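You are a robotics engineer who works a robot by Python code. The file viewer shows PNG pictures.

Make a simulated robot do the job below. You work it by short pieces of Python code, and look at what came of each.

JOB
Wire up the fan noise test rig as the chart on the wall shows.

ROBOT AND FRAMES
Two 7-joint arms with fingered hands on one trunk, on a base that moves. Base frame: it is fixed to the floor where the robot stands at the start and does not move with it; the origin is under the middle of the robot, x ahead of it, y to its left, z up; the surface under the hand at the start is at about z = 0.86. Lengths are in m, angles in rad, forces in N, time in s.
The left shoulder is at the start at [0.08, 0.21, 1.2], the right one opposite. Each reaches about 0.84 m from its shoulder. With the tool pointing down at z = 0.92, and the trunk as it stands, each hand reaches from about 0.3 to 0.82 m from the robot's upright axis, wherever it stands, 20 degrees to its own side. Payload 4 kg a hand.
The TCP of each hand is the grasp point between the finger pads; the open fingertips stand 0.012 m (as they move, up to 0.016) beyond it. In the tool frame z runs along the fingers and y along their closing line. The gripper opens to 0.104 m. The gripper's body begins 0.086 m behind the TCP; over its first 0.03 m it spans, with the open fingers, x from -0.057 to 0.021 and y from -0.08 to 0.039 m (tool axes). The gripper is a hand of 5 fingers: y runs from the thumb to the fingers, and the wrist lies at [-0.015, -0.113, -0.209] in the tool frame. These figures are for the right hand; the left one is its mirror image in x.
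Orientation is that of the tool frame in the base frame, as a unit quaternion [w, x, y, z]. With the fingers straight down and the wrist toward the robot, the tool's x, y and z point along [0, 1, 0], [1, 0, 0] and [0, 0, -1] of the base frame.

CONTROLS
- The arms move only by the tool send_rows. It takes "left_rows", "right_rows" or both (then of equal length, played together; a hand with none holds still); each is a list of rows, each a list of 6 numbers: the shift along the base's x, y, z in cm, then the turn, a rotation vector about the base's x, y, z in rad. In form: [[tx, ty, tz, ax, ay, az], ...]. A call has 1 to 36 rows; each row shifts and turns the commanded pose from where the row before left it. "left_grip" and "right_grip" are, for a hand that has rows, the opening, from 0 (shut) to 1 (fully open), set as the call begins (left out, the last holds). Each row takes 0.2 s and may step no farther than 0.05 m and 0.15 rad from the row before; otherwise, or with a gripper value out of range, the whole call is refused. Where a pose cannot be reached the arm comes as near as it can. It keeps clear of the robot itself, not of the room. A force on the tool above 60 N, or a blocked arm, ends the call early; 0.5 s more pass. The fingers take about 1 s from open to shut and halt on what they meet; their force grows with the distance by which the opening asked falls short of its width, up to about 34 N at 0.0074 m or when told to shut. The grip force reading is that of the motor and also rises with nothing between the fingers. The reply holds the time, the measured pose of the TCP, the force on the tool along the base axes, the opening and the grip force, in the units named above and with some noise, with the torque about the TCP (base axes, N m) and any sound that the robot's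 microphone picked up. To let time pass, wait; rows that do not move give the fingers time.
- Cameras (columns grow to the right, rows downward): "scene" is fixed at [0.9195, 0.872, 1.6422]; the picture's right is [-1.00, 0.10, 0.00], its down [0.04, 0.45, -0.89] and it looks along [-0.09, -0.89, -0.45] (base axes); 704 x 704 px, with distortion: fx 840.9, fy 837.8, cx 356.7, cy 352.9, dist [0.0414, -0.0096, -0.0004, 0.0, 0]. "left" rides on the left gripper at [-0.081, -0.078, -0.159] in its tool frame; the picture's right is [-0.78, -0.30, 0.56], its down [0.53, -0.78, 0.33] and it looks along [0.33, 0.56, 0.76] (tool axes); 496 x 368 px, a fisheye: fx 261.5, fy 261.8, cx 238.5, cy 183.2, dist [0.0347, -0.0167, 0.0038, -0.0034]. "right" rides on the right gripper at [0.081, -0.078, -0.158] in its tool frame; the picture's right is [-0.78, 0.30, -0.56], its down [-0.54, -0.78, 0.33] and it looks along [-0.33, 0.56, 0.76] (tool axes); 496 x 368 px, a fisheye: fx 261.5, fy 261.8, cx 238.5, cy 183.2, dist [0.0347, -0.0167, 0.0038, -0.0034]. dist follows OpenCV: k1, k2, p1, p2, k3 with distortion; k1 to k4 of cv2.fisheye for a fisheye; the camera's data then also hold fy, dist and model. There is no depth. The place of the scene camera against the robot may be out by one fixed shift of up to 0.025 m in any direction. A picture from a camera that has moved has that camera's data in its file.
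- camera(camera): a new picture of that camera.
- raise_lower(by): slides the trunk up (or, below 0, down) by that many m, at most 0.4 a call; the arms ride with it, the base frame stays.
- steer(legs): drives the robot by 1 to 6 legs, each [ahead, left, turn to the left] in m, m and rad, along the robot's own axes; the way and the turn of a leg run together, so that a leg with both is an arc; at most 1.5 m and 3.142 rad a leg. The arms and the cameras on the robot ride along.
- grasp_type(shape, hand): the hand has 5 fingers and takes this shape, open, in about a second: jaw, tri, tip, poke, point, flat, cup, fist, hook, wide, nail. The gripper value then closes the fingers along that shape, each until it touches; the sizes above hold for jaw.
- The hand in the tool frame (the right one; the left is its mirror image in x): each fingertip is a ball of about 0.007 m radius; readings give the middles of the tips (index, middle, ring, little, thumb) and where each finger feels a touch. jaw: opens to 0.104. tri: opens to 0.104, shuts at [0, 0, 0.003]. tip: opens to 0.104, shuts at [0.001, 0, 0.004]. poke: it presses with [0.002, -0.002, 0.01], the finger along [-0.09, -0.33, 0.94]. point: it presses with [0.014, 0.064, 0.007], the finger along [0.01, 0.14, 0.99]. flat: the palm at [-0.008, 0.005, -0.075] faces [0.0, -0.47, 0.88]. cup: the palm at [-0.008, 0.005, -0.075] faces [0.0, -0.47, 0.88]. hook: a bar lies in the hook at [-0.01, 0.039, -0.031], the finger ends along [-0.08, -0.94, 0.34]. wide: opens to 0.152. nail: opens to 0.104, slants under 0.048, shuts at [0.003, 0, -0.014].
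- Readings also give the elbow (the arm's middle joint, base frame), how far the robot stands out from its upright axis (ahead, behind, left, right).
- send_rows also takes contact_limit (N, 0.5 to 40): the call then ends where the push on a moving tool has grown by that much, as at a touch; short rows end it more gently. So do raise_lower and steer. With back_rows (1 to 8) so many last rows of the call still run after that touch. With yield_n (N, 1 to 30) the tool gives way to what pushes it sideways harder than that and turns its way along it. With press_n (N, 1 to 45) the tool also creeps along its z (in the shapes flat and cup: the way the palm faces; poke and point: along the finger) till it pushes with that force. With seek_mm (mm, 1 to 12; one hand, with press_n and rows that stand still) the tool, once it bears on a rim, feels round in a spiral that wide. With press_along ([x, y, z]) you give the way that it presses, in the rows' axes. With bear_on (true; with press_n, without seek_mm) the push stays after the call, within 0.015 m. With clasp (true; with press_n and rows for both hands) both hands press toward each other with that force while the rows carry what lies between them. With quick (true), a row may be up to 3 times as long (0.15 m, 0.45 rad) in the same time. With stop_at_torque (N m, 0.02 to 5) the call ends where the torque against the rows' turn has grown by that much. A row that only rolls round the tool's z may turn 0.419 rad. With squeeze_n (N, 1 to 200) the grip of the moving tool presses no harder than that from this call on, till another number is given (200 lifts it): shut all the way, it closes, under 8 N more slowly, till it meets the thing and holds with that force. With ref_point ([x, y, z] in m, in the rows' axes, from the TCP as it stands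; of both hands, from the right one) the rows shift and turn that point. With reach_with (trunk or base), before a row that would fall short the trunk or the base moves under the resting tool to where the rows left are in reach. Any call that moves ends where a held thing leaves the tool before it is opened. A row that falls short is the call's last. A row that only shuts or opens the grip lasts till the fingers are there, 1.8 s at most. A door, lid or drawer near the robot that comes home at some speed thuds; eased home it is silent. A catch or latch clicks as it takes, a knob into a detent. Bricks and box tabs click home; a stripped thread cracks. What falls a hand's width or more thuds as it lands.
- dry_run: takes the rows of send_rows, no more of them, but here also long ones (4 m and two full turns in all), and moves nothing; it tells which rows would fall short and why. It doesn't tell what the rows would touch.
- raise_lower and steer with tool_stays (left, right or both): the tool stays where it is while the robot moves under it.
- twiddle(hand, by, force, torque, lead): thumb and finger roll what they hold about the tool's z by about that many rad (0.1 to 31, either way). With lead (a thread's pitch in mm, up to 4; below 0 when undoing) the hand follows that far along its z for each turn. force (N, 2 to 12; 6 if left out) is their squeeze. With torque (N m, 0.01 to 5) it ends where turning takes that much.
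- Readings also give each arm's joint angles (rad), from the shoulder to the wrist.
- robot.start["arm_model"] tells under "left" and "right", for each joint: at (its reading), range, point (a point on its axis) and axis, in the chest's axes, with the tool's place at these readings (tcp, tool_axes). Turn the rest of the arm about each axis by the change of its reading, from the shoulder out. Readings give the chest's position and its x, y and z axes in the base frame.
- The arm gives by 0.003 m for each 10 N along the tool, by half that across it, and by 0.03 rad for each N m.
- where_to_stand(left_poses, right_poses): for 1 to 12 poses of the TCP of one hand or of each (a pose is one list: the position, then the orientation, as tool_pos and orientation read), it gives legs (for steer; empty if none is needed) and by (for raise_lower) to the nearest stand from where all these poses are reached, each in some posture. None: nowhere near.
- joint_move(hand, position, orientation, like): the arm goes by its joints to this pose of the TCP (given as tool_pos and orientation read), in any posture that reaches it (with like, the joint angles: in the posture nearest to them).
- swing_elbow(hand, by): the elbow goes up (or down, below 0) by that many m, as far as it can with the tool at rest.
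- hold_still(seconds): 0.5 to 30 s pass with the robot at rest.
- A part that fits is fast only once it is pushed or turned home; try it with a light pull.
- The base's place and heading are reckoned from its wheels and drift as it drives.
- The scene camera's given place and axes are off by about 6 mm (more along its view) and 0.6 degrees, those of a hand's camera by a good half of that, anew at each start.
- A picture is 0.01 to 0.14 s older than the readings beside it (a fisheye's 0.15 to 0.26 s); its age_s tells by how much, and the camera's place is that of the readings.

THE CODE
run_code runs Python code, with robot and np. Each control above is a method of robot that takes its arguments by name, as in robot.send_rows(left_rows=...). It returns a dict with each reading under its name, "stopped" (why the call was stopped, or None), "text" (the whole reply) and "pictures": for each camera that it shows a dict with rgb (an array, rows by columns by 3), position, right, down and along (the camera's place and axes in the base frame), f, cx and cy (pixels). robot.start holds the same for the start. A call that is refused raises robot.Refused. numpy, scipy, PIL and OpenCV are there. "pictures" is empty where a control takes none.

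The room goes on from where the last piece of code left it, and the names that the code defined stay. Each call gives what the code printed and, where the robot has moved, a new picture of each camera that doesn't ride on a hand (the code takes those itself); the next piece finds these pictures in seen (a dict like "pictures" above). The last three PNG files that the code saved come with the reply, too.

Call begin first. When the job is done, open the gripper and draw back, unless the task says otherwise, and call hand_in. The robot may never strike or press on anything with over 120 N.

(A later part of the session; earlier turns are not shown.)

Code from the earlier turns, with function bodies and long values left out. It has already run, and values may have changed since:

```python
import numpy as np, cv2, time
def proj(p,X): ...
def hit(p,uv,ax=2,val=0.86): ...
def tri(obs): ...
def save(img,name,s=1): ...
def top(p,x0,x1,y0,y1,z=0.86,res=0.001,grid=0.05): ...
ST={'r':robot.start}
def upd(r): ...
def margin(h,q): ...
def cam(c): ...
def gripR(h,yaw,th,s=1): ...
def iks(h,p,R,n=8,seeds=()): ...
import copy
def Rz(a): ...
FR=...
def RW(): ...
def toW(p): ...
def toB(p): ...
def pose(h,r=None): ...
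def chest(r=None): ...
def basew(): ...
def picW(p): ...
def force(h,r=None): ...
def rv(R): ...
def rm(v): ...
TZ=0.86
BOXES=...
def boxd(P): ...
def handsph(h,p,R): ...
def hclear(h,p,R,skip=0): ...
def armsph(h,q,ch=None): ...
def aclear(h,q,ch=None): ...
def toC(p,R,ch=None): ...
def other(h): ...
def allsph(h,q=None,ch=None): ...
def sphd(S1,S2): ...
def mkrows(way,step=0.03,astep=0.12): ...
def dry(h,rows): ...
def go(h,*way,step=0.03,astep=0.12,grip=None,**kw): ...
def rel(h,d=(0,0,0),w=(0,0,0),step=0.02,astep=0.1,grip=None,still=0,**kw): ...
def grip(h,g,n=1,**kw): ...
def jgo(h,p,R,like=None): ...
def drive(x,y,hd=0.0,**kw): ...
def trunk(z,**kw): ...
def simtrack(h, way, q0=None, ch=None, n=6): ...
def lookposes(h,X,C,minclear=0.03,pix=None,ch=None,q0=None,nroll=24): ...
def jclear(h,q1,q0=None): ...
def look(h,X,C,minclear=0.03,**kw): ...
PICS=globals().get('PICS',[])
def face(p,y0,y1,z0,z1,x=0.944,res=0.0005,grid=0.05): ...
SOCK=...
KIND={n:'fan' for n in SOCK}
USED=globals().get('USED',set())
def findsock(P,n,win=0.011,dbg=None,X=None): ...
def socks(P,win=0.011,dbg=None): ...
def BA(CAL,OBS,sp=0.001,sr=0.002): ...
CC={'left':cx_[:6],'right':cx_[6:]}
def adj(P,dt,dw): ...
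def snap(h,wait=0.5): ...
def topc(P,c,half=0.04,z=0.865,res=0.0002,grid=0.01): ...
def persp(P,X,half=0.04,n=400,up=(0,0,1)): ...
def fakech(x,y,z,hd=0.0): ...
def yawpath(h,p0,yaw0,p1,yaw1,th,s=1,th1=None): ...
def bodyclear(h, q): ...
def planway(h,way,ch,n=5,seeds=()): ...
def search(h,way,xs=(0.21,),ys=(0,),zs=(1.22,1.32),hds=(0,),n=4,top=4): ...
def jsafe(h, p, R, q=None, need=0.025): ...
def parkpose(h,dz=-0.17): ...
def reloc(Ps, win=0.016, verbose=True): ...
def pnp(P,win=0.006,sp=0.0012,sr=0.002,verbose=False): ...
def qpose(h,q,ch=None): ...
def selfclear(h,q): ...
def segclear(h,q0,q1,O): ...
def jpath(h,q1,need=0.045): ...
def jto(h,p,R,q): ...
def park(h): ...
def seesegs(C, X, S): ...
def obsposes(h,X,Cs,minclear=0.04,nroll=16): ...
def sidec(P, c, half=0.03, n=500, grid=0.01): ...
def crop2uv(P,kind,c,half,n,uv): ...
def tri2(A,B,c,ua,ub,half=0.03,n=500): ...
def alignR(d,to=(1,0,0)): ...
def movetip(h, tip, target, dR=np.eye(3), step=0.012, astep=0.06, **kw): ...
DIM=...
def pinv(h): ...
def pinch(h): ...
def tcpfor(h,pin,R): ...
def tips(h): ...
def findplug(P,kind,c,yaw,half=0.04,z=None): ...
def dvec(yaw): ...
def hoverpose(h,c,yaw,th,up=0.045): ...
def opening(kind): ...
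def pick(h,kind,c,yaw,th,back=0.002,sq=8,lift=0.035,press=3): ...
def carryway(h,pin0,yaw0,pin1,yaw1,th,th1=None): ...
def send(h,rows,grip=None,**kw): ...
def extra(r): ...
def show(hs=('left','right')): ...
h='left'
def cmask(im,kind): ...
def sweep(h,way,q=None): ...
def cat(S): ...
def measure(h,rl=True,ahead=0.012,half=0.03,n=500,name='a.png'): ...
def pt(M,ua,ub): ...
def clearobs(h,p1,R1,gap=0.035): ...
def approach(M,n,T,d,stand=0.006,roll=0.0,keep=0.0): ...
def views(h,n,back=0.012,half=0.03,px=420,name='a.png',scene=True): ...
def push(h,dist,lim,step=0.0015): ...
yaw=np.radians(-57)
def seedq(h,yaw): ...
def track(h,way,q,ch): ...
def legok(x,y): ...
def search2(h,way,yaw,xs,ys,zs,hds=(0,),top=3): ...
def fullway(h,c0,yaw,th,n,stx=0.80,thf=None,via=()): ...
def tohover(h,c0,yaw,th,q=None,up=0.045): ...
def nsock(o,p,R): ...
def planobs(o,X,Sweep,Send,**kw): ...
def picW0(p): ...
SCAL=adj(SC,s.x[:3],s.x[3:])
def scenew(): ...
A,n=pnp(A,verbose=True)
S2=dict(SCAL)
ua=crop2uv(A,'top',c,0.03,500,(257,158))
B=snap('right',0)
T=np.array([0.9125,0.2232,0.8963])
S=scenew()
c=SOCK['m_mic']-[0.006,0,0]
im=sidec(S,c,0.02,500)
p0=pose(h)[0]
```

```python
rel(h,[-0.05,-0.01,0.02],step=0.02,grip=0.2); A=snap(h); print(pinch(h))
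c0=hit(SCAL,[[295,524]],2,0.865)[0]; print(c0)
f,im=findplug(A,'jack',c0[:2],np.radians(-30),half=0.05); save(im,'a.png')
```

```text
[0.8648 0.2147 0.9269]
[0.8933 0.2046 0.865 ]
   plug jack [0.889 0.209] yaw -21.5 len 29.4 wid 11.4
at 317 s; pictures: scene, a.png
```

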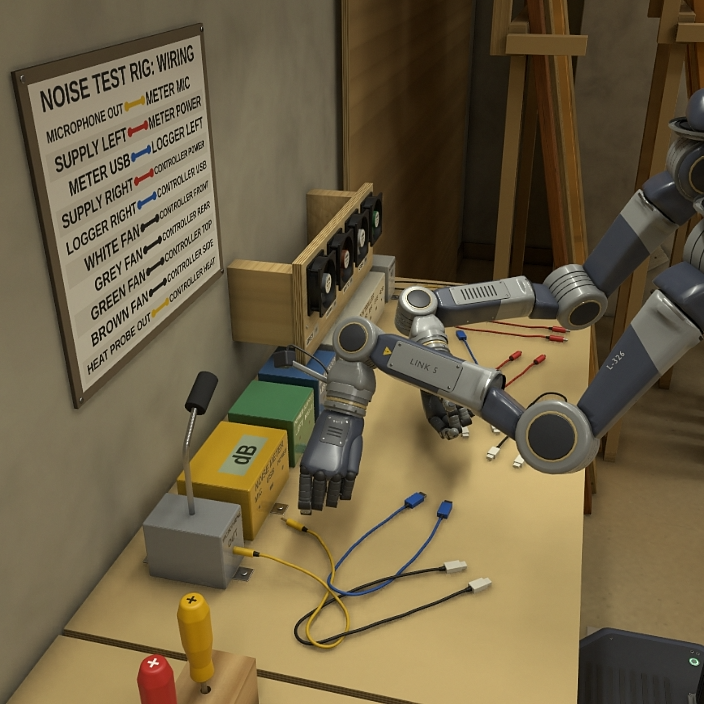

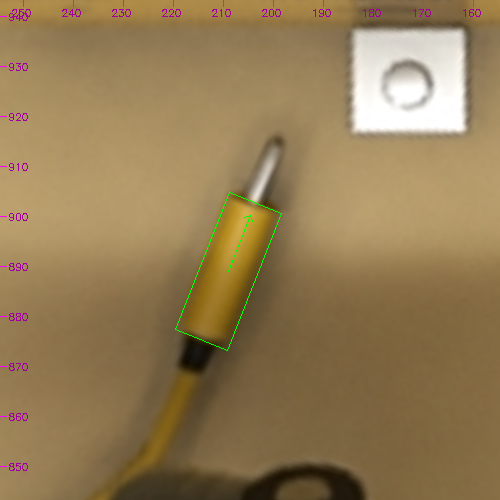

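```python
lib18=r'''
OFFS=[(-0.05,0.22,0.06),(-0.07,0.24,0.09),(-0.05,0.27,0.08),(-0.09,0.28,0.10),(-0.07,0.32,0.10),(-0.10,0.34,0.13),(-0.10,0.4,0.14)]
def pick(h,kind,c,yaw,th,back=0.002,sq=14,lift=0.03,press=6,sq0=10,op=None):
    op=op or opening(kind); R=gripR(h,yaw,th); z0=TZ+0.006+0.0028*th/0.55; pin=np.array([c[0],c[1],z0])-back*dvec(yaw); t=tcpfor(h,pin,R)
    go(h,(t+[0,0,0.025],R),step=0.02,grip=op); go(h,(t+[0,0,0.007],R),step=0.01)
    r=rel(h,[0,0,-0.012],step=0.002,contact_limit=2.5); z=pinch(h)[2]
    if abs(z-z0)>0.003: print('   odd touch height',z); tips(h); return False
    grip(h,op,n=3,press_n=press,press_along=[0,0,-1])
    grip(h,0.0,n=2,squeeze_n=sq0,press_n=press,press_along=[0,0,-1]); tips(h)
    r=rel(h,[0,0,0.012],step=0.005,grip=0.0,squeeze_n=sq)
    if r['stopped']: tips(h); return False
    r=rel(h,[0,0,lift-0.012],step=0.01); tips(h)
    return not r['stopped'] and ST['r'].get(h+'_touch') is not None
def station(n,gap=0.03):
    D=DIM[KIND[n]]; return SOCK[n]-[gap+D['T']+D['L']/2+0.002,0,-0.003]
def setobs(h,n,way,gap=0.03,offs=None,k=0):
    Sw=sweep(h,[pose(h)]+way); o=planobs(other(h),SOCK[n]-[gap,0,0],cat(Sw),Sw[-1],offs=offs or OFFS)
    for _,p,R,q,_,_ in o[k:k+6]:
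        try: jto(other(h),p,R,q); return True
        except (AssertionError,robot.Refused) as e: print('   obs failed',e)
    raise RuntimeError('no observer')
'''
open('lib18.py','w').write(lib18); exec(lib18)
cen,yw=f; th=np.radians(16); n='m_mic'
R=gripR(h,yw,th); Rf=gripR(h,0,th)
way=[(tcpfor(h,[cen[0],cen[1],0.868],R),R),(tcpfor(h,[cen[0],cen[1],0.90],R),R),(tcpfor(h,station(n),Rf),Rf),(tcpfor(h,SOCK[n]-[0.012,0,0],Rf),Rf)]
print(dry(h,mkrows([pose(h)]+way,0.05,0.15))['text'][:60], hclear(h,*way[0],skip=2))
setobs(h,n,way)
if pick(h,'jack',cen,yw,th):
    go(h,way[2],step=0.012,astep=0.08); M=measure(h,half=0.035,n=560); show()
```

```text
every row is in reach
left fingertips at the last pose, as n 0.014377612909172178
  obs 4 4.7 [0.7324 0.0552 0.9926] [ 0.18  0.98 -0.05] [-0.05  0.53 -0.53  1.33  1.15 -1.37  2.61] (-0.1, 0.34, 0.13) (55, 190) socks 0
   [stopped in row 5 (left hand): contact]
   touch [(-0.8, 7.4, -8.8), None, None, None, (-1.0, -7.9, -10.7)] op 0.0064 gf 7.0 F [-0.  -0.4  6.4] pinch [0.8866 0.2085 0.8688] 
   touch [(-3.5, 2.1, -12.4), None, None, None, (-2.8, -6.4, -12.9)] op 0.0042 gf 6.5 F [0.1 0.  0.4] pinch [0.8864 0.2093 0.8938] 
   touch [(-2.7, 1.7, -11.9), None, None, None, (-3.2, -6.5, -12.1)] op 0.0042 gf 6.2 F [ 0.1 -0.  -0.6] pinch [0.8795 0.2209 0.9032] 
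reloc n=2 [-1.4 -1.9 -0.  -1. ] rms px 0.09
   sockets seen 0 2 c [0.8904 0.2184 0.9002]
t 327.6 base [ 0.2748 -0.1129  0.0057] cz 1.289
  left [0.8796 0.2204 0.8884] z [ 0.28 -0.   -0.96] F [ 0.1 -0.  -0.6] op 0.0042 q [ 0.44  0.72 -0.83  1.08 -0.19 -1.56  1.92]
  right [0.7316 0.0524 0.9924] z [ 0.19  0.98 -0.05] F [0.  0.1 0.4] op 0.0262 q [-0.05  0.53 -0.53  1.34  1.15 -1.37  2.62]
at 328 s; pictures: scene, a.png
```

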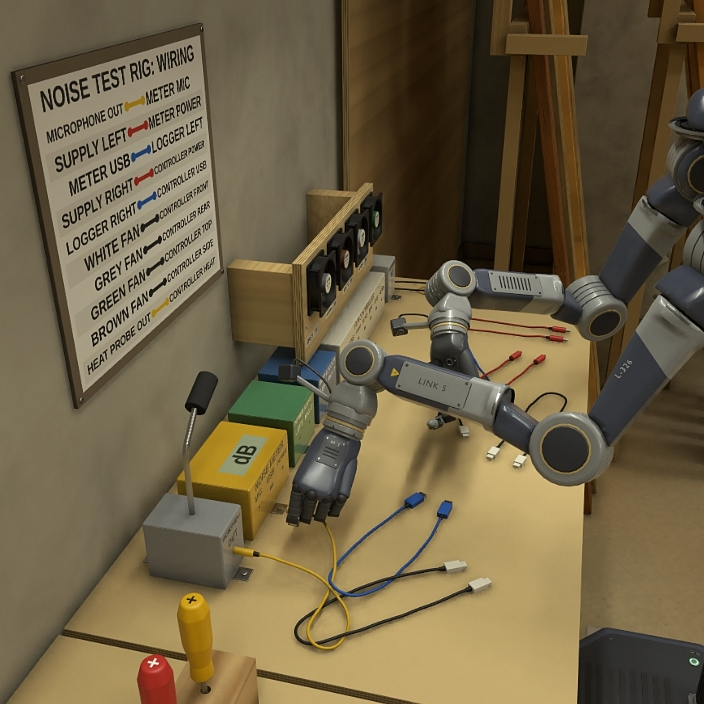

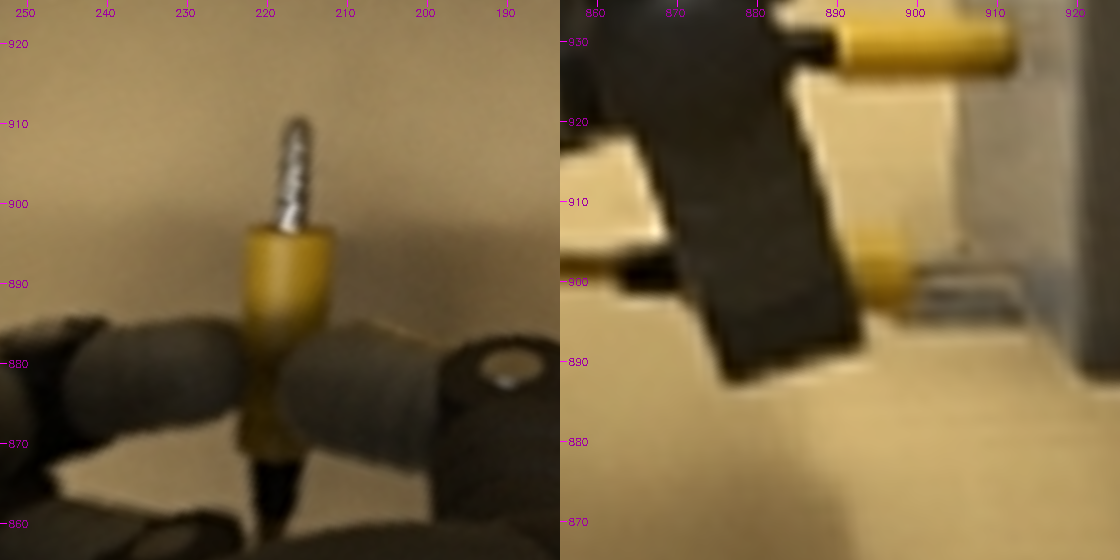

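```python
FR.update(copy.deepcopy(M['A']['FR']))
def reframe(P):
    Q=dict(PICS[P['id']]); return Q
A=snap(h,0); B=snap('right',0); B,nb=pnp(B,verbose=True)
# same hand poses as before, so the pixels clicked still hold
def uvs(M,ua,ub): return crop2uv(M['A'],'top',M['c'],M['half'],M['n'],ua),crop2uv(M['B'],'side',M['c'],M['half'],M['n'],(ub[0]-M['n'],ub[1]))
a,b=uvs(M,(289,228),(914,271)); Fr,e=tri([(A,a),(B,b)]); print(Fr,e)
a,b=uvs(M,(274,520),(622,270)); Re,e=tri([(A,a),(B,b)]); print(Re,e)
d=(Fr-Re)/np.linalg.norm(Fr-Re); T=Fr+0.014*d; print(T,d)
if approach(M,n,T,d,stand=0.004):
    upd(robot.hold_still(seconds=0.5)); S=scenew(); save(sidec(S,SOCK[n]-[0.006,0,0],0.02,300),'b.png')
    m,r=push(h,0.012,3,step=0.001)
    V=views(h,n,name='a.png')
```

```text
pnp right ['m_usb', 'm_pow'] [-0.3 -1.2 -0.7] [-0.3  0.4  0. ]
[0.8991 0.2188 0.9013] [array([ 1.5, -0. ]), array([0.7, 0.3])]
[0.8629 0.2207 0.901 ] [array([1.7, 0.1]), array([0.8, 0.5])]
[0.913  0.2181 0.9014] [ 0.9986 -0.0512  0.009 ]
   pitch 0.5 yaw -2.9 new tilt 15.6 clear 0.029
   observer aside 0.00 gap 0.059
   arrival error [1.1 0.4 0.9]
   [stopped in row 12 (left hand): contact]
   moved [ 9.7 -0.   0.4]
   touch [(-1.6, 2.6, -10.3), None, None, None, (-6.1, -7.2, -10.2)] op 0.0027 gf 14.4 F [-0.  -2.7  0.2] pinch [0.9131 0.2228 0.9036]
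at 333 s; pictures: scene, b.png, a.png
```

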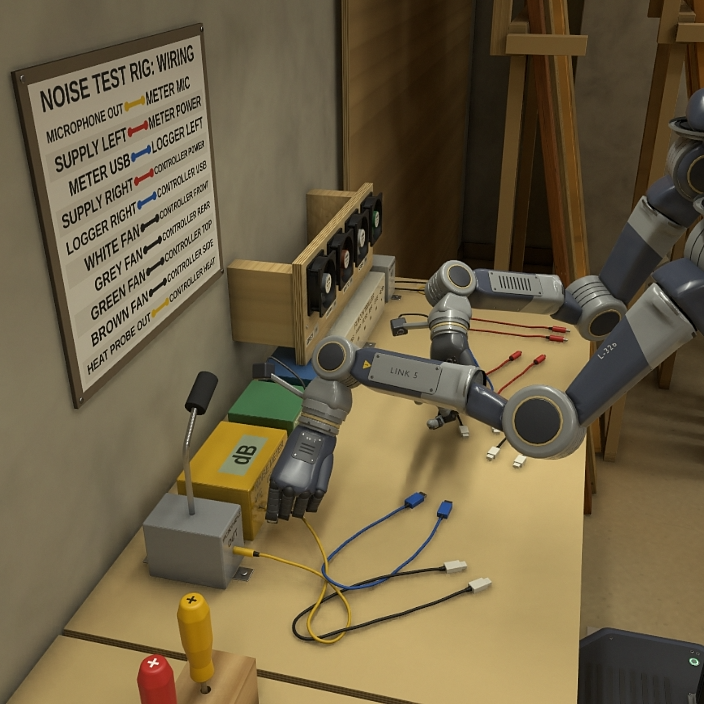

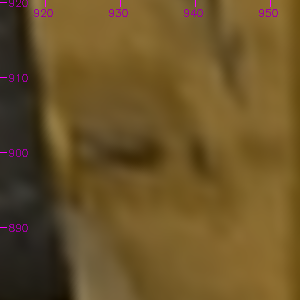

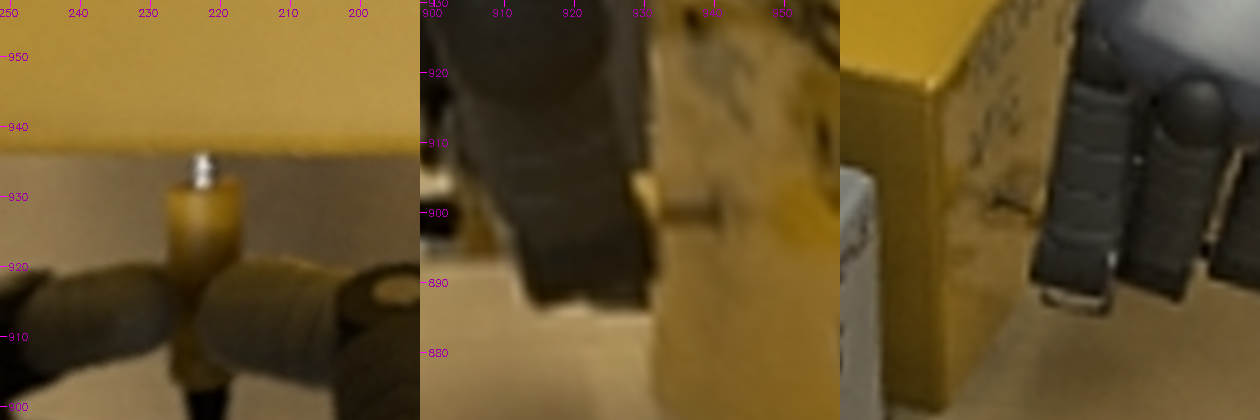

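```python
def regrip(h,n,dz,dx=0.0,dy=0.0,sq=20,up=0.0015):
    grip(h,(DIM[KIND[n]]['W']+0.008)/0.104,n=1)
    rel(h,[dx,dy,dz],step=0.004,still=1)
    grip(h,0.0,n=2,squeeze_n=sq); tips(h)
    if up: rel(h,[0,0,up],still=2); tips(h)
def home(h,dist,lim=18):
    m,r=push(h,dist,lim,step=0.0012); return r
def release(h,n,name='a.png'):
    rel(h,[-0.003,0,0],step=0.002)
    grip(h,(DIM[KIND[n]]['W']+0.010)/0.104,n=1)
    rel(h,[-0.008,0,0.025],step=0.01); rel(h,[-0.08,0,0.035],step=0.03); USED.add(n)
    A=snap(h); B=snap(other(h),0); c=SOCK[n]-[0.012,0,0]
    save(np.hstack([persp(A,c,0.035,360),sidec(B,c,0.03,360)]),name)
regrip(h,n,-0.005,dy=-0.0008)
r=home(h,0.017)
V=views(h,n,name='a.png',scene=False)
```

```text
touch [(-3.3, 4.3, -15.2), None, None, None, (-3.3, -4.6, -17.1)] op 0.0056 gf 19.5 F [-0.   0.5  0.1] pinch [0.9113 0.2207 0.8987] 
   touch [(-3.7, 4.0, -13.9), None, None, None, (-2.9, -4.8, -16.1)] op 0.0047 gf 19.6 F [-1.   1.5  0.3] pinch [0.9122 0.2224 0.8998] 
   [heard: snap]
   moved [13.4 -1.3 -0.6]
   touch [(-4.0, 4.4, -15.4), None, None, None, (-2.3, -6.5, -15.9)] op 0.0056 gf 19.8 F [-13.2   0.5   0.6] pinch [0.9256 0.221  0.8992] HEARD snap
at 342 s; pictures: scene, a.png
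```

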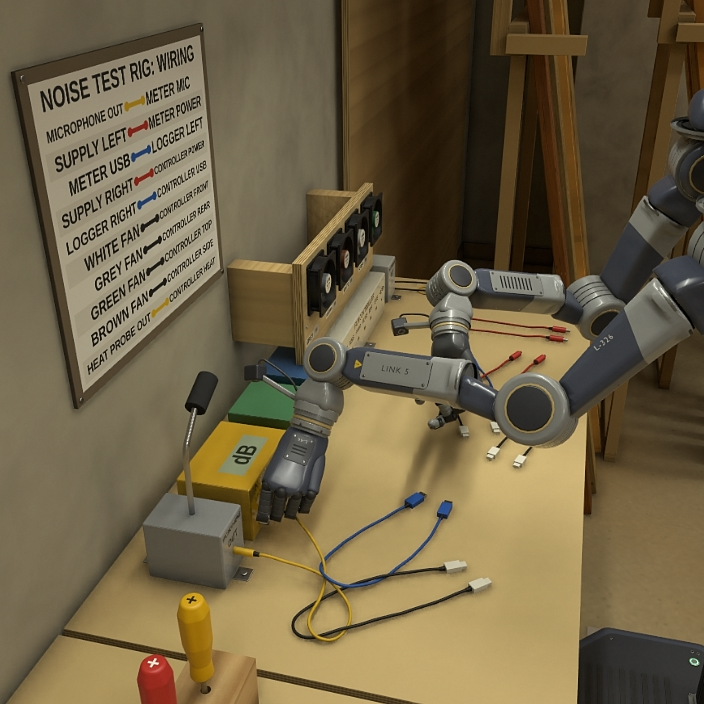

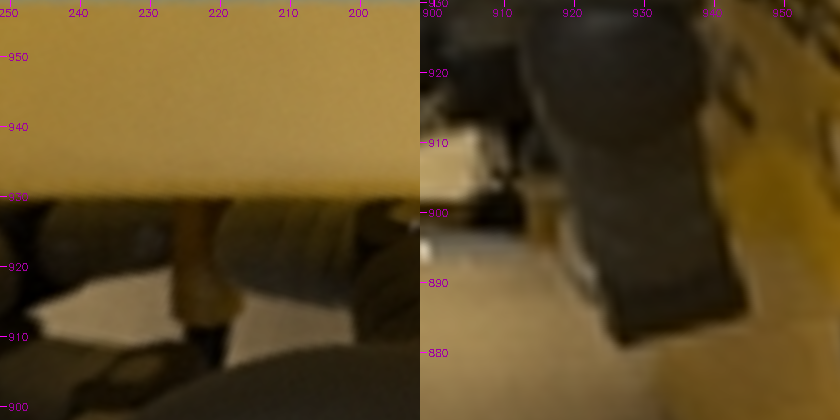

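```python
release(h,n,'a.png')
rel('right',[-0.05,-0.12,0.08],step=0.045)
A=look('right',[0.68,-0.28,0.86],[0.66,-0.36,1.12],0.06)
save(top(A,0.5,0.85,-0.55,0.0,z=0.863,res=0.0004),'b.png')
```

```text
at 351 s; pictures: scene, a.png, b.png
```

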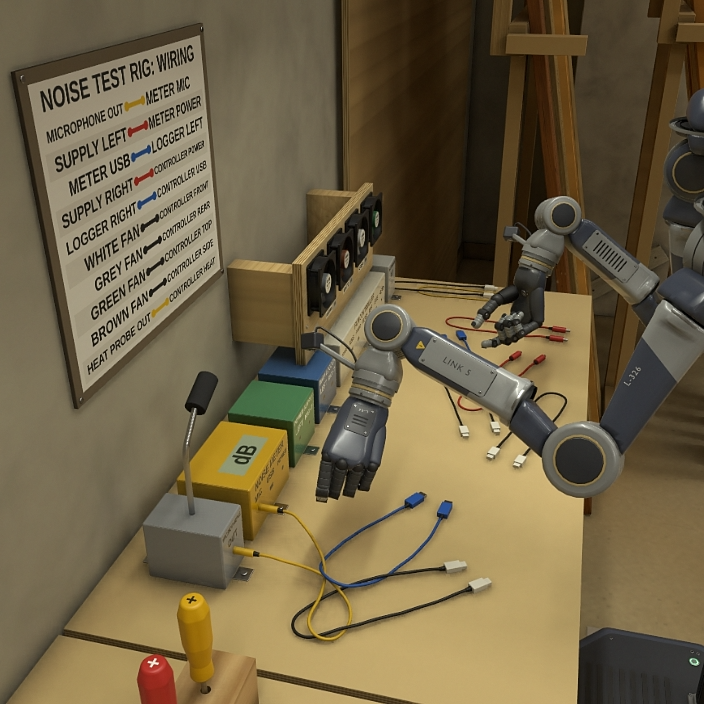

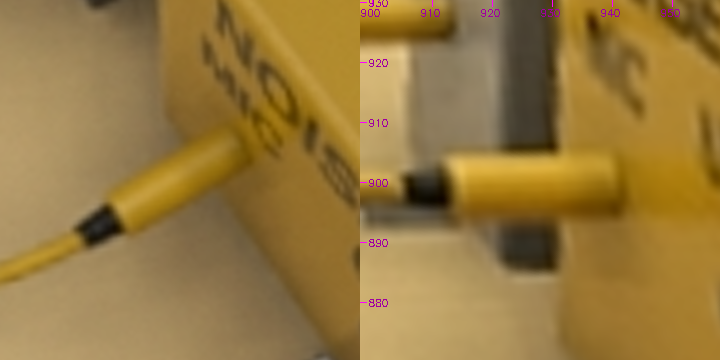

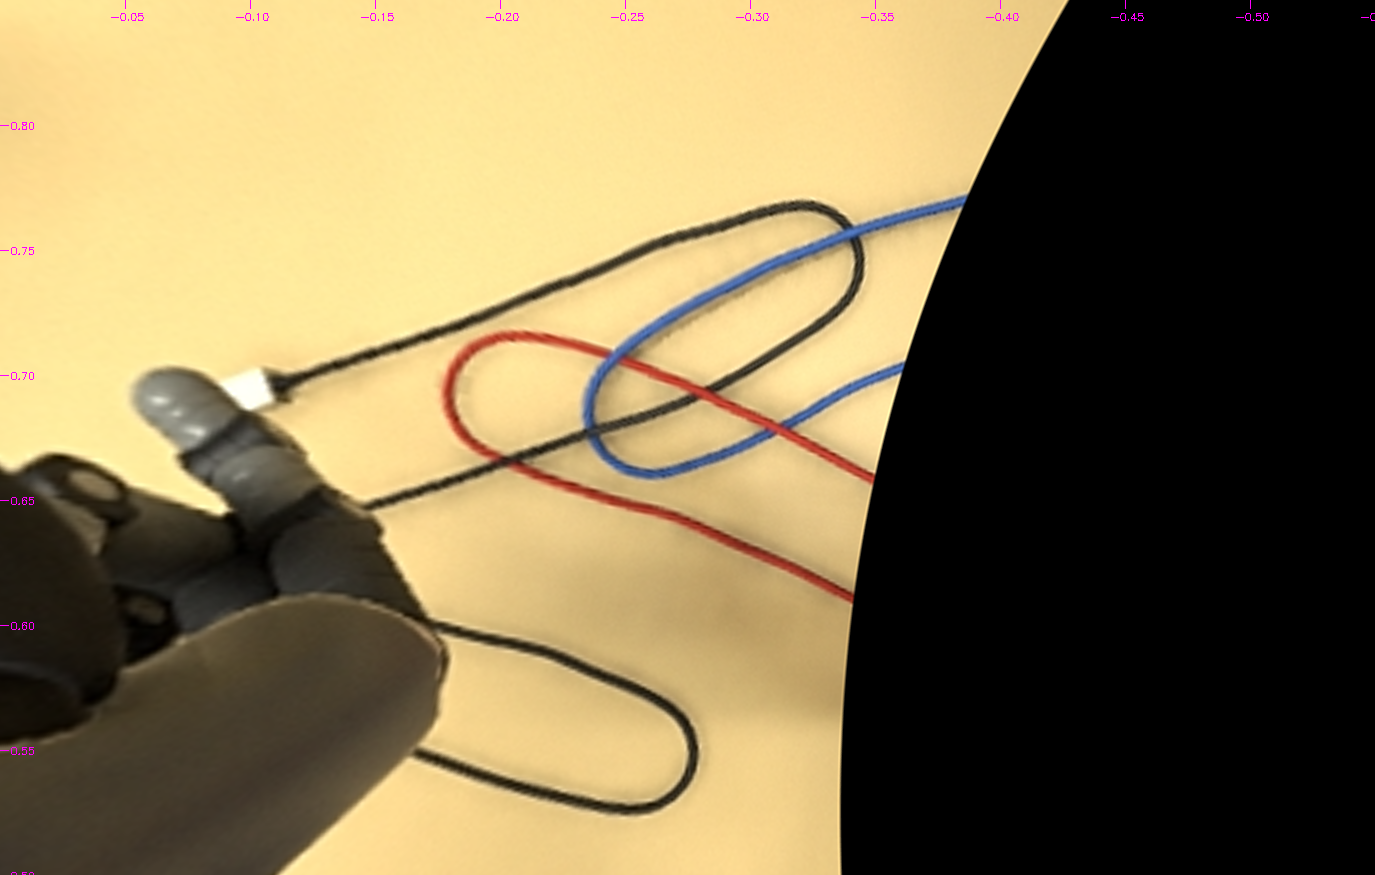

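```python
lib19=r'''
def regrip(h,n,dz,dx=0.0,dy=0.0,sq=20,up=0.0015):
    grip(h,(DIM[KIND[n]]['W']+0.008)/0.104,n=1)
    rel(h,[dx,dy,dz],step=0.004,still=1)
    grip(h,0.0,n=2,squeeze_n=sq); tips(h)
    if up: rel(h,[0,0,up],still=2); tips(h)
def home(h,dist,lim=18):
    m,r=push(h,dist,lim,step=0.0012); return r
def release(h,n,name='a.png'):
    rel(h,[-0.003,0,0],step=0.002)
    grip(h,(DIM[KIND[n]]['W']+0.010)/0.104,n=1)
    rel(h,[-0.008,0,0.025],step=0.01); rel(h,[-0.08,0,0.035],step=0.03); USED.add(n)
    A=snap(h); B=snap(other(h),0); c=SOCK[n]-[0.012,0,0]
    save(np.hstack([persp(A,c,0.035,300),sidec(B,c,0.03,300)]),name)
def scenew():
    P=dict(SCAL); P['rgb']=cam('scene')['rgb']; return P
def G(h,pin,yawdeg,thdeg):
    R=gripR(h,np.radians(yawdeg),np.radians(thdeg)); return tcpfor(h,pin,R),R
def route(h,pts):
    # pts: (pinch, yaw in degrees, tilt in degrees); turns are cut into small parts
    w=[G(h,*pts[0])]
    for a,b in zip(pts[:-1],pts[1:]):
        k=max(1,int(np.ceil(abs(b[1]-a[1])/30)))
        for t in np.linspace(0,1,k+1)[1:]: w.append(G(h,np.array(a[0])*(1-t)+np.array(b[0])*t,a[1]*(1-t)+b[1]*t,a[2]*(1-t)+b[2]*t))
    return w
def drytest(h,way):
    rows=mkrows([pose(h)]+way,0.3,0.5); t=dry(h,rows)['text'].split('\n')[0]
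    if not t.startswith('every'): print('   DRY',t[:260])
    return t.startswith('every')
def putdown(h,kind,up=0.05):
    r=rel(h,[0,0,-(pinch(h)[2]-TZ-0.013)],step=0.012)
    r=rel(h,[0,0,-0.012],step=0.002,contact_limit=2); grip(h,opening(kind)); rel(h,[0,0,up],step=0.015)
def tohover(h,c0,yaw,th,q=None,up=0.045):
    hp,hR=hoverpose(h,c0,yaw,th,up); q=seedq(h,yaw-basew()[2]) if q is None else q
    jto(h,hp+[-0.02,0,0.10],hR,q); go(h,(hp,hR),step=0.035)
def measure(h,ahead=0.012,half=0.03,n=500,name='a.png'):
    o=other(h); B=snap(o); A=snap(h,0); tips(h)
    A,na=pnp(A); B,nb=pnp(B); c=pinch(h)+[ahead,0,-0.003]
    M=dict(A=A,B=B,c=c,half=half,n=n,h=h); print('   sockets seen',na,nb,'c',c)
    save(np.hstack([topc(A,c,half,z=c[2],res=2*half/n),sidec(B,c,half,n)]),name); return M
'''
open('lib19.py','w').write(lib19); exec(lib19)
import pickle
def savestate(): pickle.dump(dict(FR=FR,SOCK=SOCK,USED=USED,CC=CC,BOXES=BOXES),open('state.pk','wb'))
savestate()
park('left'); show()
# plug B with the little-finger sense: tool yaw = plug yaw - 180
wB=route('right',[([0.56,-0.555,0.867],0,0),([0.56,-0.555,0.90],0,0),([0.75,-0.60,0.90],45,0),([0.87,-0.60,0.89],110,0),([0.87,-0.60,0.867],110,0)])
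out=search2('right',wB,0,xs=(0.12,0.2,0.28),ys=(-0.2,-0.3,-0.4),zs=(1.3,1.38))
wB2=route('right',[([0.56,-0.555,0.867],180,0),([0.56,-0.555,0.90],180,0),([0.75,-0.60,0.90],90,0),([0.87,-0.60,0.89],20,0),([0.87,-0.60,0.867],20,0)])
out2=search2('right',wB2,np.pi,xs=(0.2,0.28),ys=(-0.2,-0.3,-0.4),zs=(1.3,1.38))
wA=route('right',[([0.56,-0.505,0.867],180,16),([0.58,-0.505,0.92],180,16),([0.8,-0.5,1.02],110,25),([0.87,-0.35,0.98],90,25),([0.87,-0.05,0.90],70,16),([0.86,0.02,0.867],25,16)])
out3=search2('right',wA,np.pi,xs=(0.28,0.32),ys=(-0.1,-0.2,-0.3),zs=(1.25,1.32))
```

```text
t 354.8 base [ 0.2762 -0.111   0.0067] cz 1.2896
  left [0.6079 0.4264 1.0781] z [ 0.33 -0.02 -0.95] F [ 0.4 -0.2  0.3] op 0.021 q [ 1.58  0.44 -0.51  2.1   0.45 -1.61  0.28]
  right [ 0.6803 -0.2069  1.0023] z [ 0.66  0.65 -0.38] F [-0.2 -0.7 -0.5] op 0.0262 q [ 0.41  0.04 -0.4   2.18  0.5  -1.86  2.71]
  no plan right
  plan right 0.29 (0.28, -0.4, 1.3, 0.0) [ 1.49  0.96 -2.19  1.85  1.4  -0.92 -1.19] [ 0.14  0.78 -0.88  0.87 -0.06 -1.56  1.75] m 0.36 q2 0.48 c 0.083
  plan right 0.25 (0.2, -0.3, 1.3, 0.0) [ 1.43  0.88 -1.78  1.48  1.55 -1.27 -1.54] [ 0.11  1.05 -0.87  0.29  0.09 -1.18  1.59] m 0.25 q2 0.69 c 0.083
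  plan right 0.20 (0.28, -0.3, 1.38, 0.0) [ 1.65  0.89 -2.17  1.47  1.59 -1.01 -1.73] [ 0.29  0.74 -0.9   0.63 -0.09 -1.22  1.7 ] m 0.20 q2 0.42 c 0.082
  plan right 0.20 (0.32, -0.1, 1.25, 0.0) [ 1.67  1.22 -1.91  1.38  1.85 -1.58 -1.76] [-0.61  1.06 -1.02  0.53  0.2  -1.6   2.35] m 0.20 q2 0.93 c 0.139
  plan right 0.16 (0.28, -0.1, 1.25, 0.0) [ 1.55  1.17 -1.81  1.27  1.83 -1.63 -1.73] [-0.71  1.18 -1.06  0.19  0.3  -1.4   2.28] m 0.16 q2 1.01 c 0.139
  plan right 0.09 (0.32, -0.1, 1.32, 0.0) [ 1.63  1.05 -1.91  1.2   1.72 -1.54 -1.86] [-0.8   1.06 -0.83  0.12  0.07 -1.31  2.38] m 0.09 q2 0.69 c 0.116
at 355 s; pictures: scene
```

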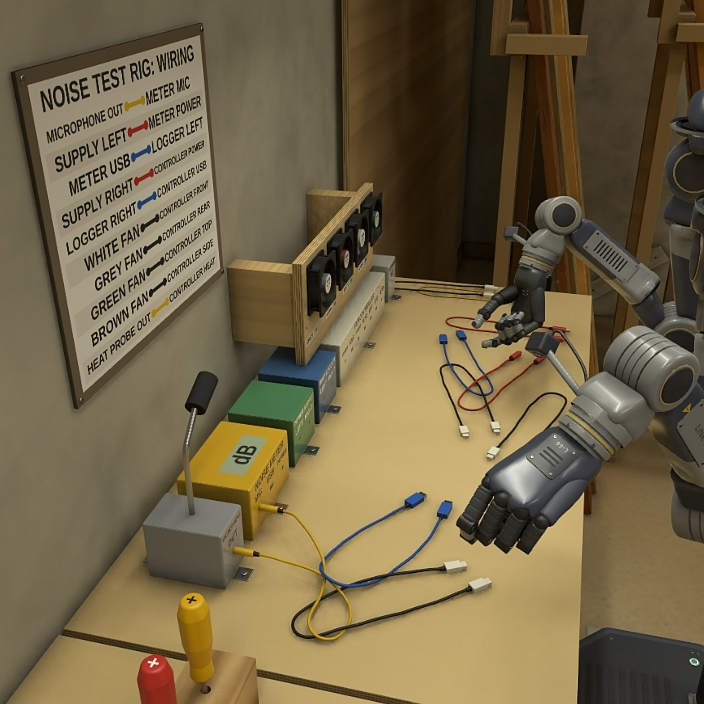

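```python
h='right'
park('right'); drive(0.27,-0.38); trunk(1.31)
upd(robot.grasp_type(shape='nail',hand='right')); grip('right',0.21)
th=np.radians(8); c0=[0.562,-0.553]; yaw=np.pi
tohover(h,c0,yaw,th,out2[0][2]); show(h)
A=snap(h); f,im=findplug(A,'bar',c0,yaw,half=0.06); save(im,'a.png')
wB2=route('right',[([0.56,-0.555,0.867],180,8),([0.57,-0.555,0.90],180,8),([0.72,-0.58,0.91],100,8),([0.87,-0.585,0.89],20,8),([0.87,-0.585,0.867],20,8)])
print(drytest(h,wB2),[round(hclear(h,*w,skip=2),3) for w in wB2])
```

```text
Traceback (most recent call last):
  File "code61", line 2, in <module>
    park('right'); drive(0.27,-0.38); trunk(1.31)
    ~~~~^^^^^^^^^
AssertionError: ('tight', np.float64(-0.026512111695844266), np.float64(0.08293554347625652))
at 355 s; pictures: none, as the robot has not moved
```

```python
lib20=r'''
def selfclear(h,q):
    S,r=allsph(h,q,(np.zeros(3),np.eye(3))); keep=np.r_[np.arange(14),np.arange(17,22)]; d=9
    for lo,hi in (((-0.25,-0.16,-0.12),(0.11,0.16,0.25)),((-0.28,-0.1,-1.5),(-0.05,0.1,0.25))):
        v=np.maximum(np.array(lo)-S,S-np.array(hi)); d=min(d,(np.linalg.norm(np.maximum(v,0),axis=1)+np.minimum(v.max(1),0)-r)[keep].min())
    return d
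'''
open('lib20.py','w').write(lib20); exec(lib20)
h='right'
park('right'); drive(0.27,-0.38); trunk(1.31)
upd(robot.grasp_type(shape='nail',hand='right')); grip('right',0.21)
th=np.radians(8); c0=[0.562,-0.553]; yaw=np.pi
tohover(h,c0,yaw,th,out2[0][2]); show(h)
A=snap(h); f,im=findplug(A,'bar',c0,yaw,half=0.06); save(im,'a.png')
wB2=route('right',[([0.56,-0.555,0.867],180,8),([0.57,-0.555,0.90],180,8),([0.72,-0.58,0.91],100,8),([0.87,-0.585,0.89],20,8),([0.87,-0.585,0.867],20,8)])
print(drytest(h,wB2),[round(float(hclear(h,*w,skip=2)),3) for w in wB2])
```

```text
t 372.2 base [ 0.2693 -0.3779  0.0027] cz 1.3096
  right [ 0.5941 -0.567   0.8902] z [-0.14 -0.   -0.99] F [-0.7 -0.  -0.4] op 0.0223 q [ 1.35  0.97 -1.9   1.66  1.6  -1.22 -1.22]
   plug bar [ 0.5555 -0.5434] yaw 175.5 len 29.6 wid 13.1
True [0.016, 0.049, 0.052, 0.056, 0.059, 0.052, 0.046, 0.025, 0.016]
at 373 s; pictures: scene, a.png
```

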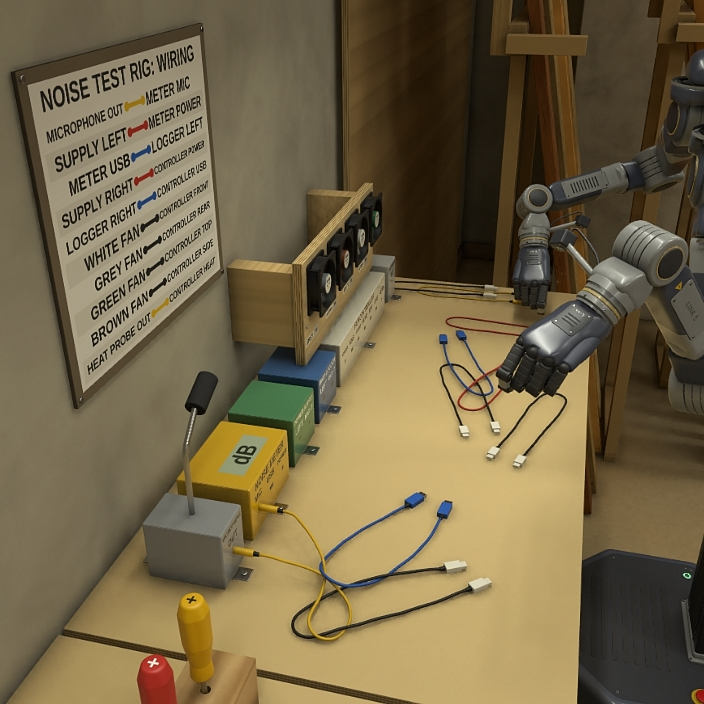

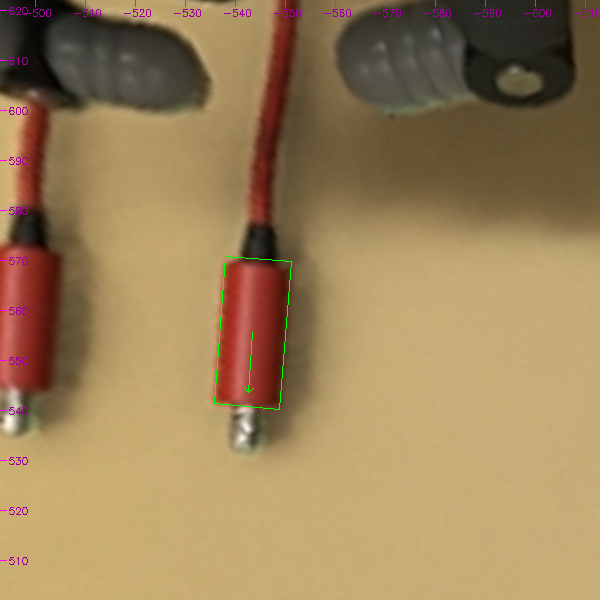

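```python
DIM['bar']=dict(L=0.0285,W=0.012,H=0.012,T=0.009)
cen,yw=f
if pick(h,'bar',cen,yw,th,op=0.021/0.104):
    w=route(h,[(pinch(h),np.degrees(yw),8),([0.72,-0.57,0.91],100,8),([0.865,-0.575,0.885],20,8)])
    go(h,*w[1:],step=0.025,astep=0.12); tips(h)
    putdown(h,'bar',up=0.06); rel(h,[-0.1,0,0.08],step=0.04)
A=snap(h); reloc([A]); save(top(A,0.5,0.96,-0.78,-0.3,z=0.864,res=0.0007),'a.png')
```

```text
[stopped in row 5 (right hand): contact]
   touch [(2.7, 6.7, -10.4), None, None, None, (0.1, -11.6, -11.5)] op 0.0099 gf 9.7 F [ 0.2 -0.   6. ] pinch [ 0.5583 -0.5424  0.8669] 
   touch [(3.8, 3.9, -14.4), None, None, None, (3.1, -7.8, -14.3)] op 0.0065 gf 14.0 F [ 0.1  0.1 -1. ] pinch [ 0.5575 -0.5428  0.8948] 
   touch [(3.2, 4.3, -13.6), None, None, None, (3.0, -6.5, -14.0)] op 0.0055 gf 13.7 F [0.2 0.8 0.3] pinch [ 0.8654 -0.5756  0.8856] 
   [stopped in row 4 (right hand): contact]
reloc n=4 [-0.1 -2.3 -0.1 -5.2] rms px 2.52
at 394 s; pictures: scene, a.png
```

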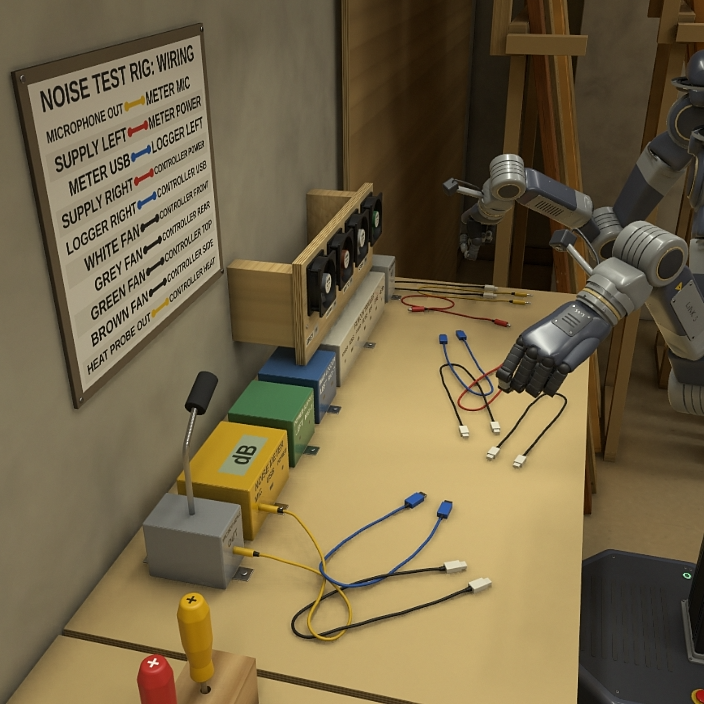

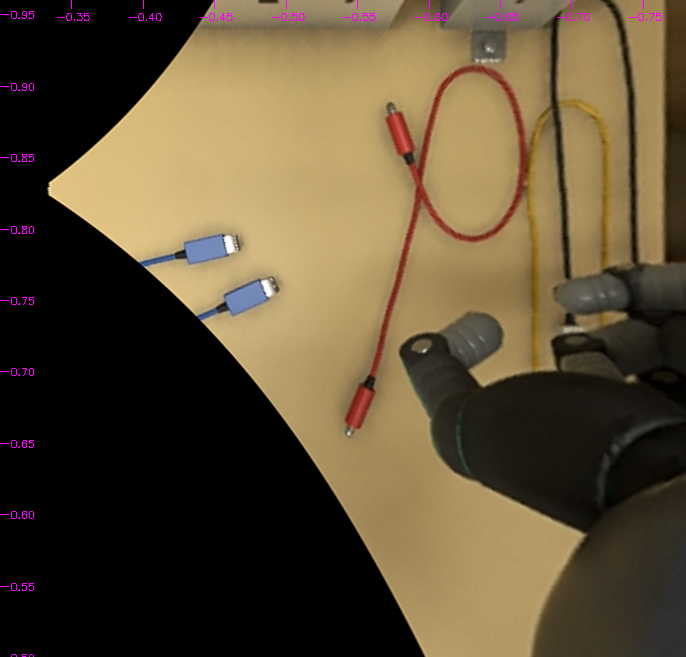

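```python
USED.add('p_out'); reloc([A]); A2,nn=pnp(A,verbose=True); USED.discard('p_out')
ff=findsock(A2,'p_out',0.016); print(ff)
if ff: SOCK['p_out'][1]=ff[1][1]
c0=[0.677,-0.551]; yaw=np.radians(158); th=np.radians(10)
w=route(h,[(pinch(h),20,8),([0.72,-0.56,0.97],100,10),([0.71,-0.565,0.95],158,10)])
go(h,*w[1:],hoverpose(h,c0,yaw,th),step=0.04,astep=0.14); show(h)
A=snap(h); f,im=findplug(A,'bar',c0,yaw); save(im,'a.png')
wA=route(h,[([0.677,-0.551,0.9],158,10),([0.80,-0.53,0.98],120,15),([0.86,-0.40,0.98],90,15),([0.87,-0.25,0.91],75,12)])
print(drytest(h,wA),[round(float(hclear(h,*w,skip=2)),3) for w in wA])
```

```text
reloc n=3 [-0.1 -0.8  0.   0.8] rms px 0.07
pnp right ['c_side', 'c_heat', 'green'] [-0.1  0.1  0.2] [ 0.6  0.4 -0.7]
(array([132.5322, 116.0896]), array([ 0.94  , -0.6437,  0.9001]), np.float32(0.9700493))
t 398.6 base [ 0.269  -0.3811 -0.0017] cz 1.3099
  right [ 0.6986 -0.5727  0.8892] z [-0.16  0.06 -0.99] F [-0.   0.3  0. ] op 0.0241 q [ 0.96  0.48 -0.96  1.41  1.04 -1.57 -1.09]
   plug bar [ 0.677  -0.5508] yaw 157.0 len 29.7 wid 12.8
True [0.049, 0.088, 0.08, 0.035, 0.016]
at 399 s; pictures: scene, a.png
```

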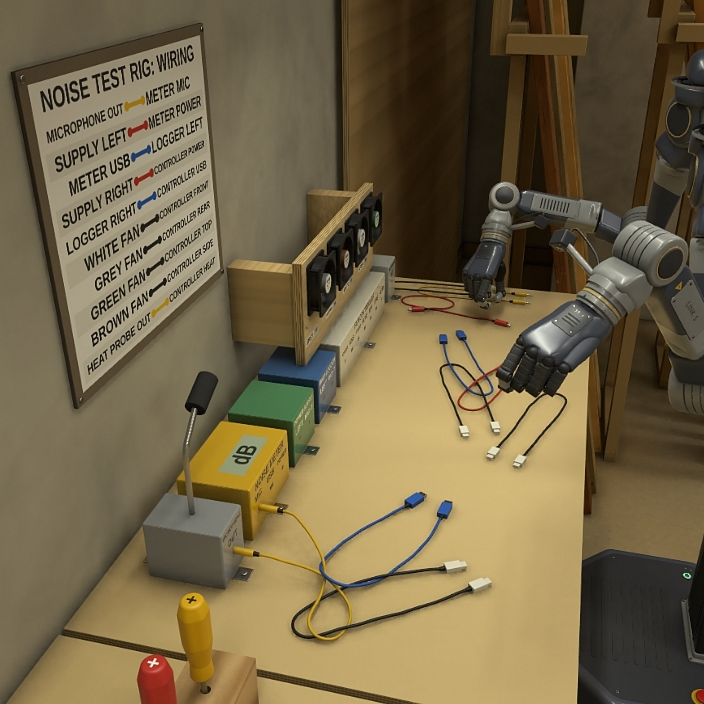

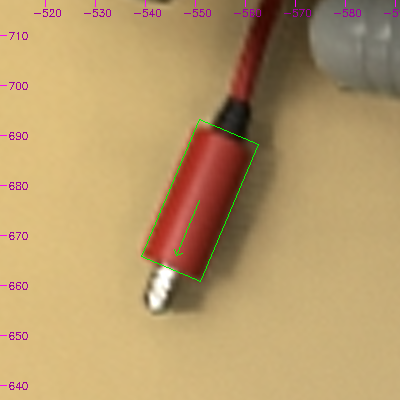

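```python
cen,yw=f
if pick(h,'bar',cen,yw,th,op=0.021/0.104):
    wA=route(h,[(pinch(h),np.degrees(yw),10),([0.78,-0.53,0.97],120,15),([0.85,-0.40,0.97],90,15),([0.855,-0.22,0.905],88,12)])
    print([round(float(hclear(h,*w,skip=2)),3) for w in wA])
    go(h,*wA[1:],step=0.025,astep=0.12); tips(h); show(h)
S=scenew(); save(top(S,0.5,0.96,-0.78,0.0,z=0.864,res=0.001),'a.png')
```

```text
[stopped in row 4 (right hand): contact]
   touch [(0.5, 9.4, -10.4), None, None, None, (-0.2, -13.5, -10.3)] op 0.0112 gf 9.6 F [-0.5 -0.3  5.6] pinch [ 0.6794 -0.5504  0.8682] 
   touch [(2.4, 4.8, -13.3), None, None, None, (2.8, -6.5, -15.5)] op 0.007 gf 6.5 F [ 0.3 -0.4  0. ] pinch [ 0.6802 -0.5496  0.8951] 
[0.044, 0.08, 0.1, 0.048, 0.027]
   touch [(2.6, 4.8, -14.5), None, None, None, (3.1, -7.4, -15.2)] op 0.007 gf 6.3 F [-1.  -0.5  0.1] pinch [ 0.8552 -0.2187  0.9058] 
t 410.9 base [ 0.269  -0.3811 -0.0017] cz 1.31
  right [ 0.8572 -0.2187  0.891 ] z [ 0.01  0.21 -0.98] F [-1.  -0.5  0.1] op 0.007 q [-0.4   0.9  -0.81  0.69  0.13 -0.93  1.18]
at 411 s; pictures: scene, a.png
```

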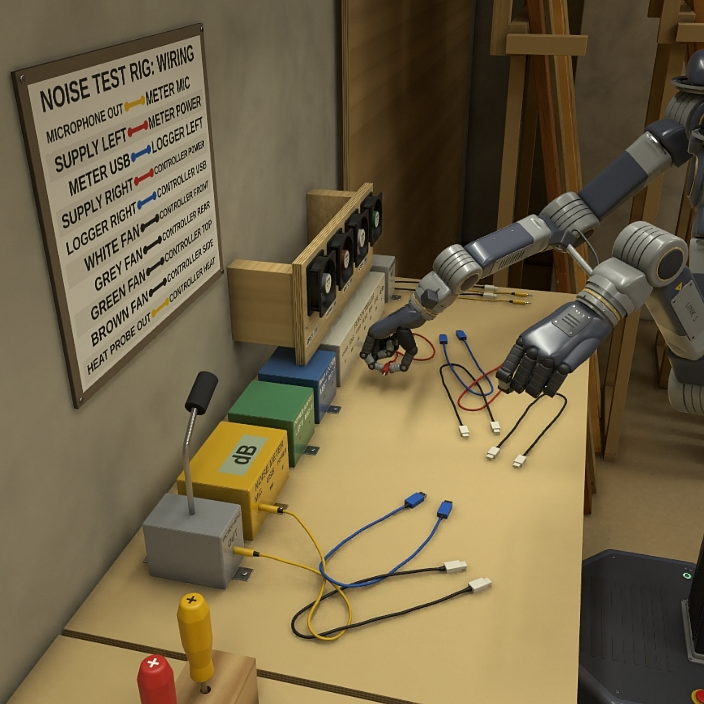

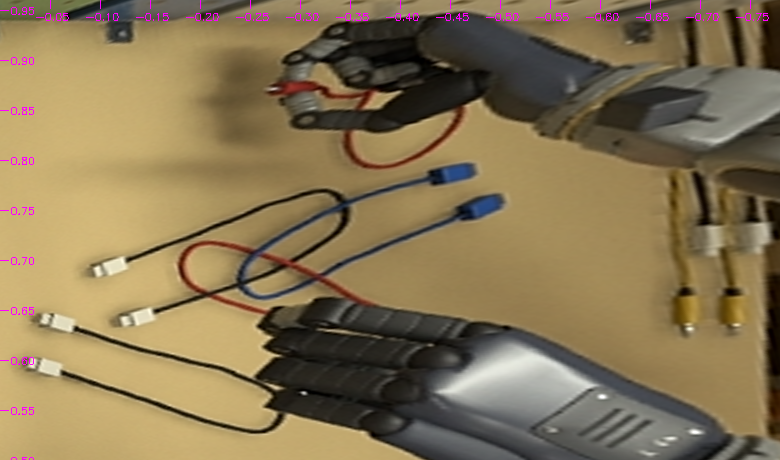

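```python
drive(0.28,-0.10); tips(h)
wA=route(h,[(pinch(h),88,12),([0.84,0.09,0.895],60,12),([0.84,0.10,0.885],25,12)])
print([round(float(hclear(h,*w,skip=2)),3) for w in wA], sphd(cat(sweep(h,wA)),allsph('left')))
if drytest(h,wA):
    go(h,*wA[1:],step=0.02,astep=0.1); tips(h); putdown(h,'bar',up=0.06); rel(h,[-0.1,-0.15,0.10],step=0.04)
S=scenew(); save(top(S,0.5,0.96,-0.45,0.45,z=0.864,res=0.001),'a.png')
```

```text
touch [(3.3, 4.9, -14.5), None, None, None, (2.5, -7.7, -15.0)] op 0.0076 gf 6.3 F [0.8 0.2 0.4] pinch [0.867  0.064  0.9035] 
[0.015, 0.043, 0.038, 0.033] 0.10174616896667926
   DRY right hand would fall short: row 3, 4 (row 3: joint 4 at its end (1 is at the shoulder); short by 0.004 m and 0.105 rad; no clear posture reaches the last pose from here; it does with the base 0.071 m ahead and 0.071 to the left and the trunk moved by -0.15; w
at 414 s; pictures: scene, a.png
```

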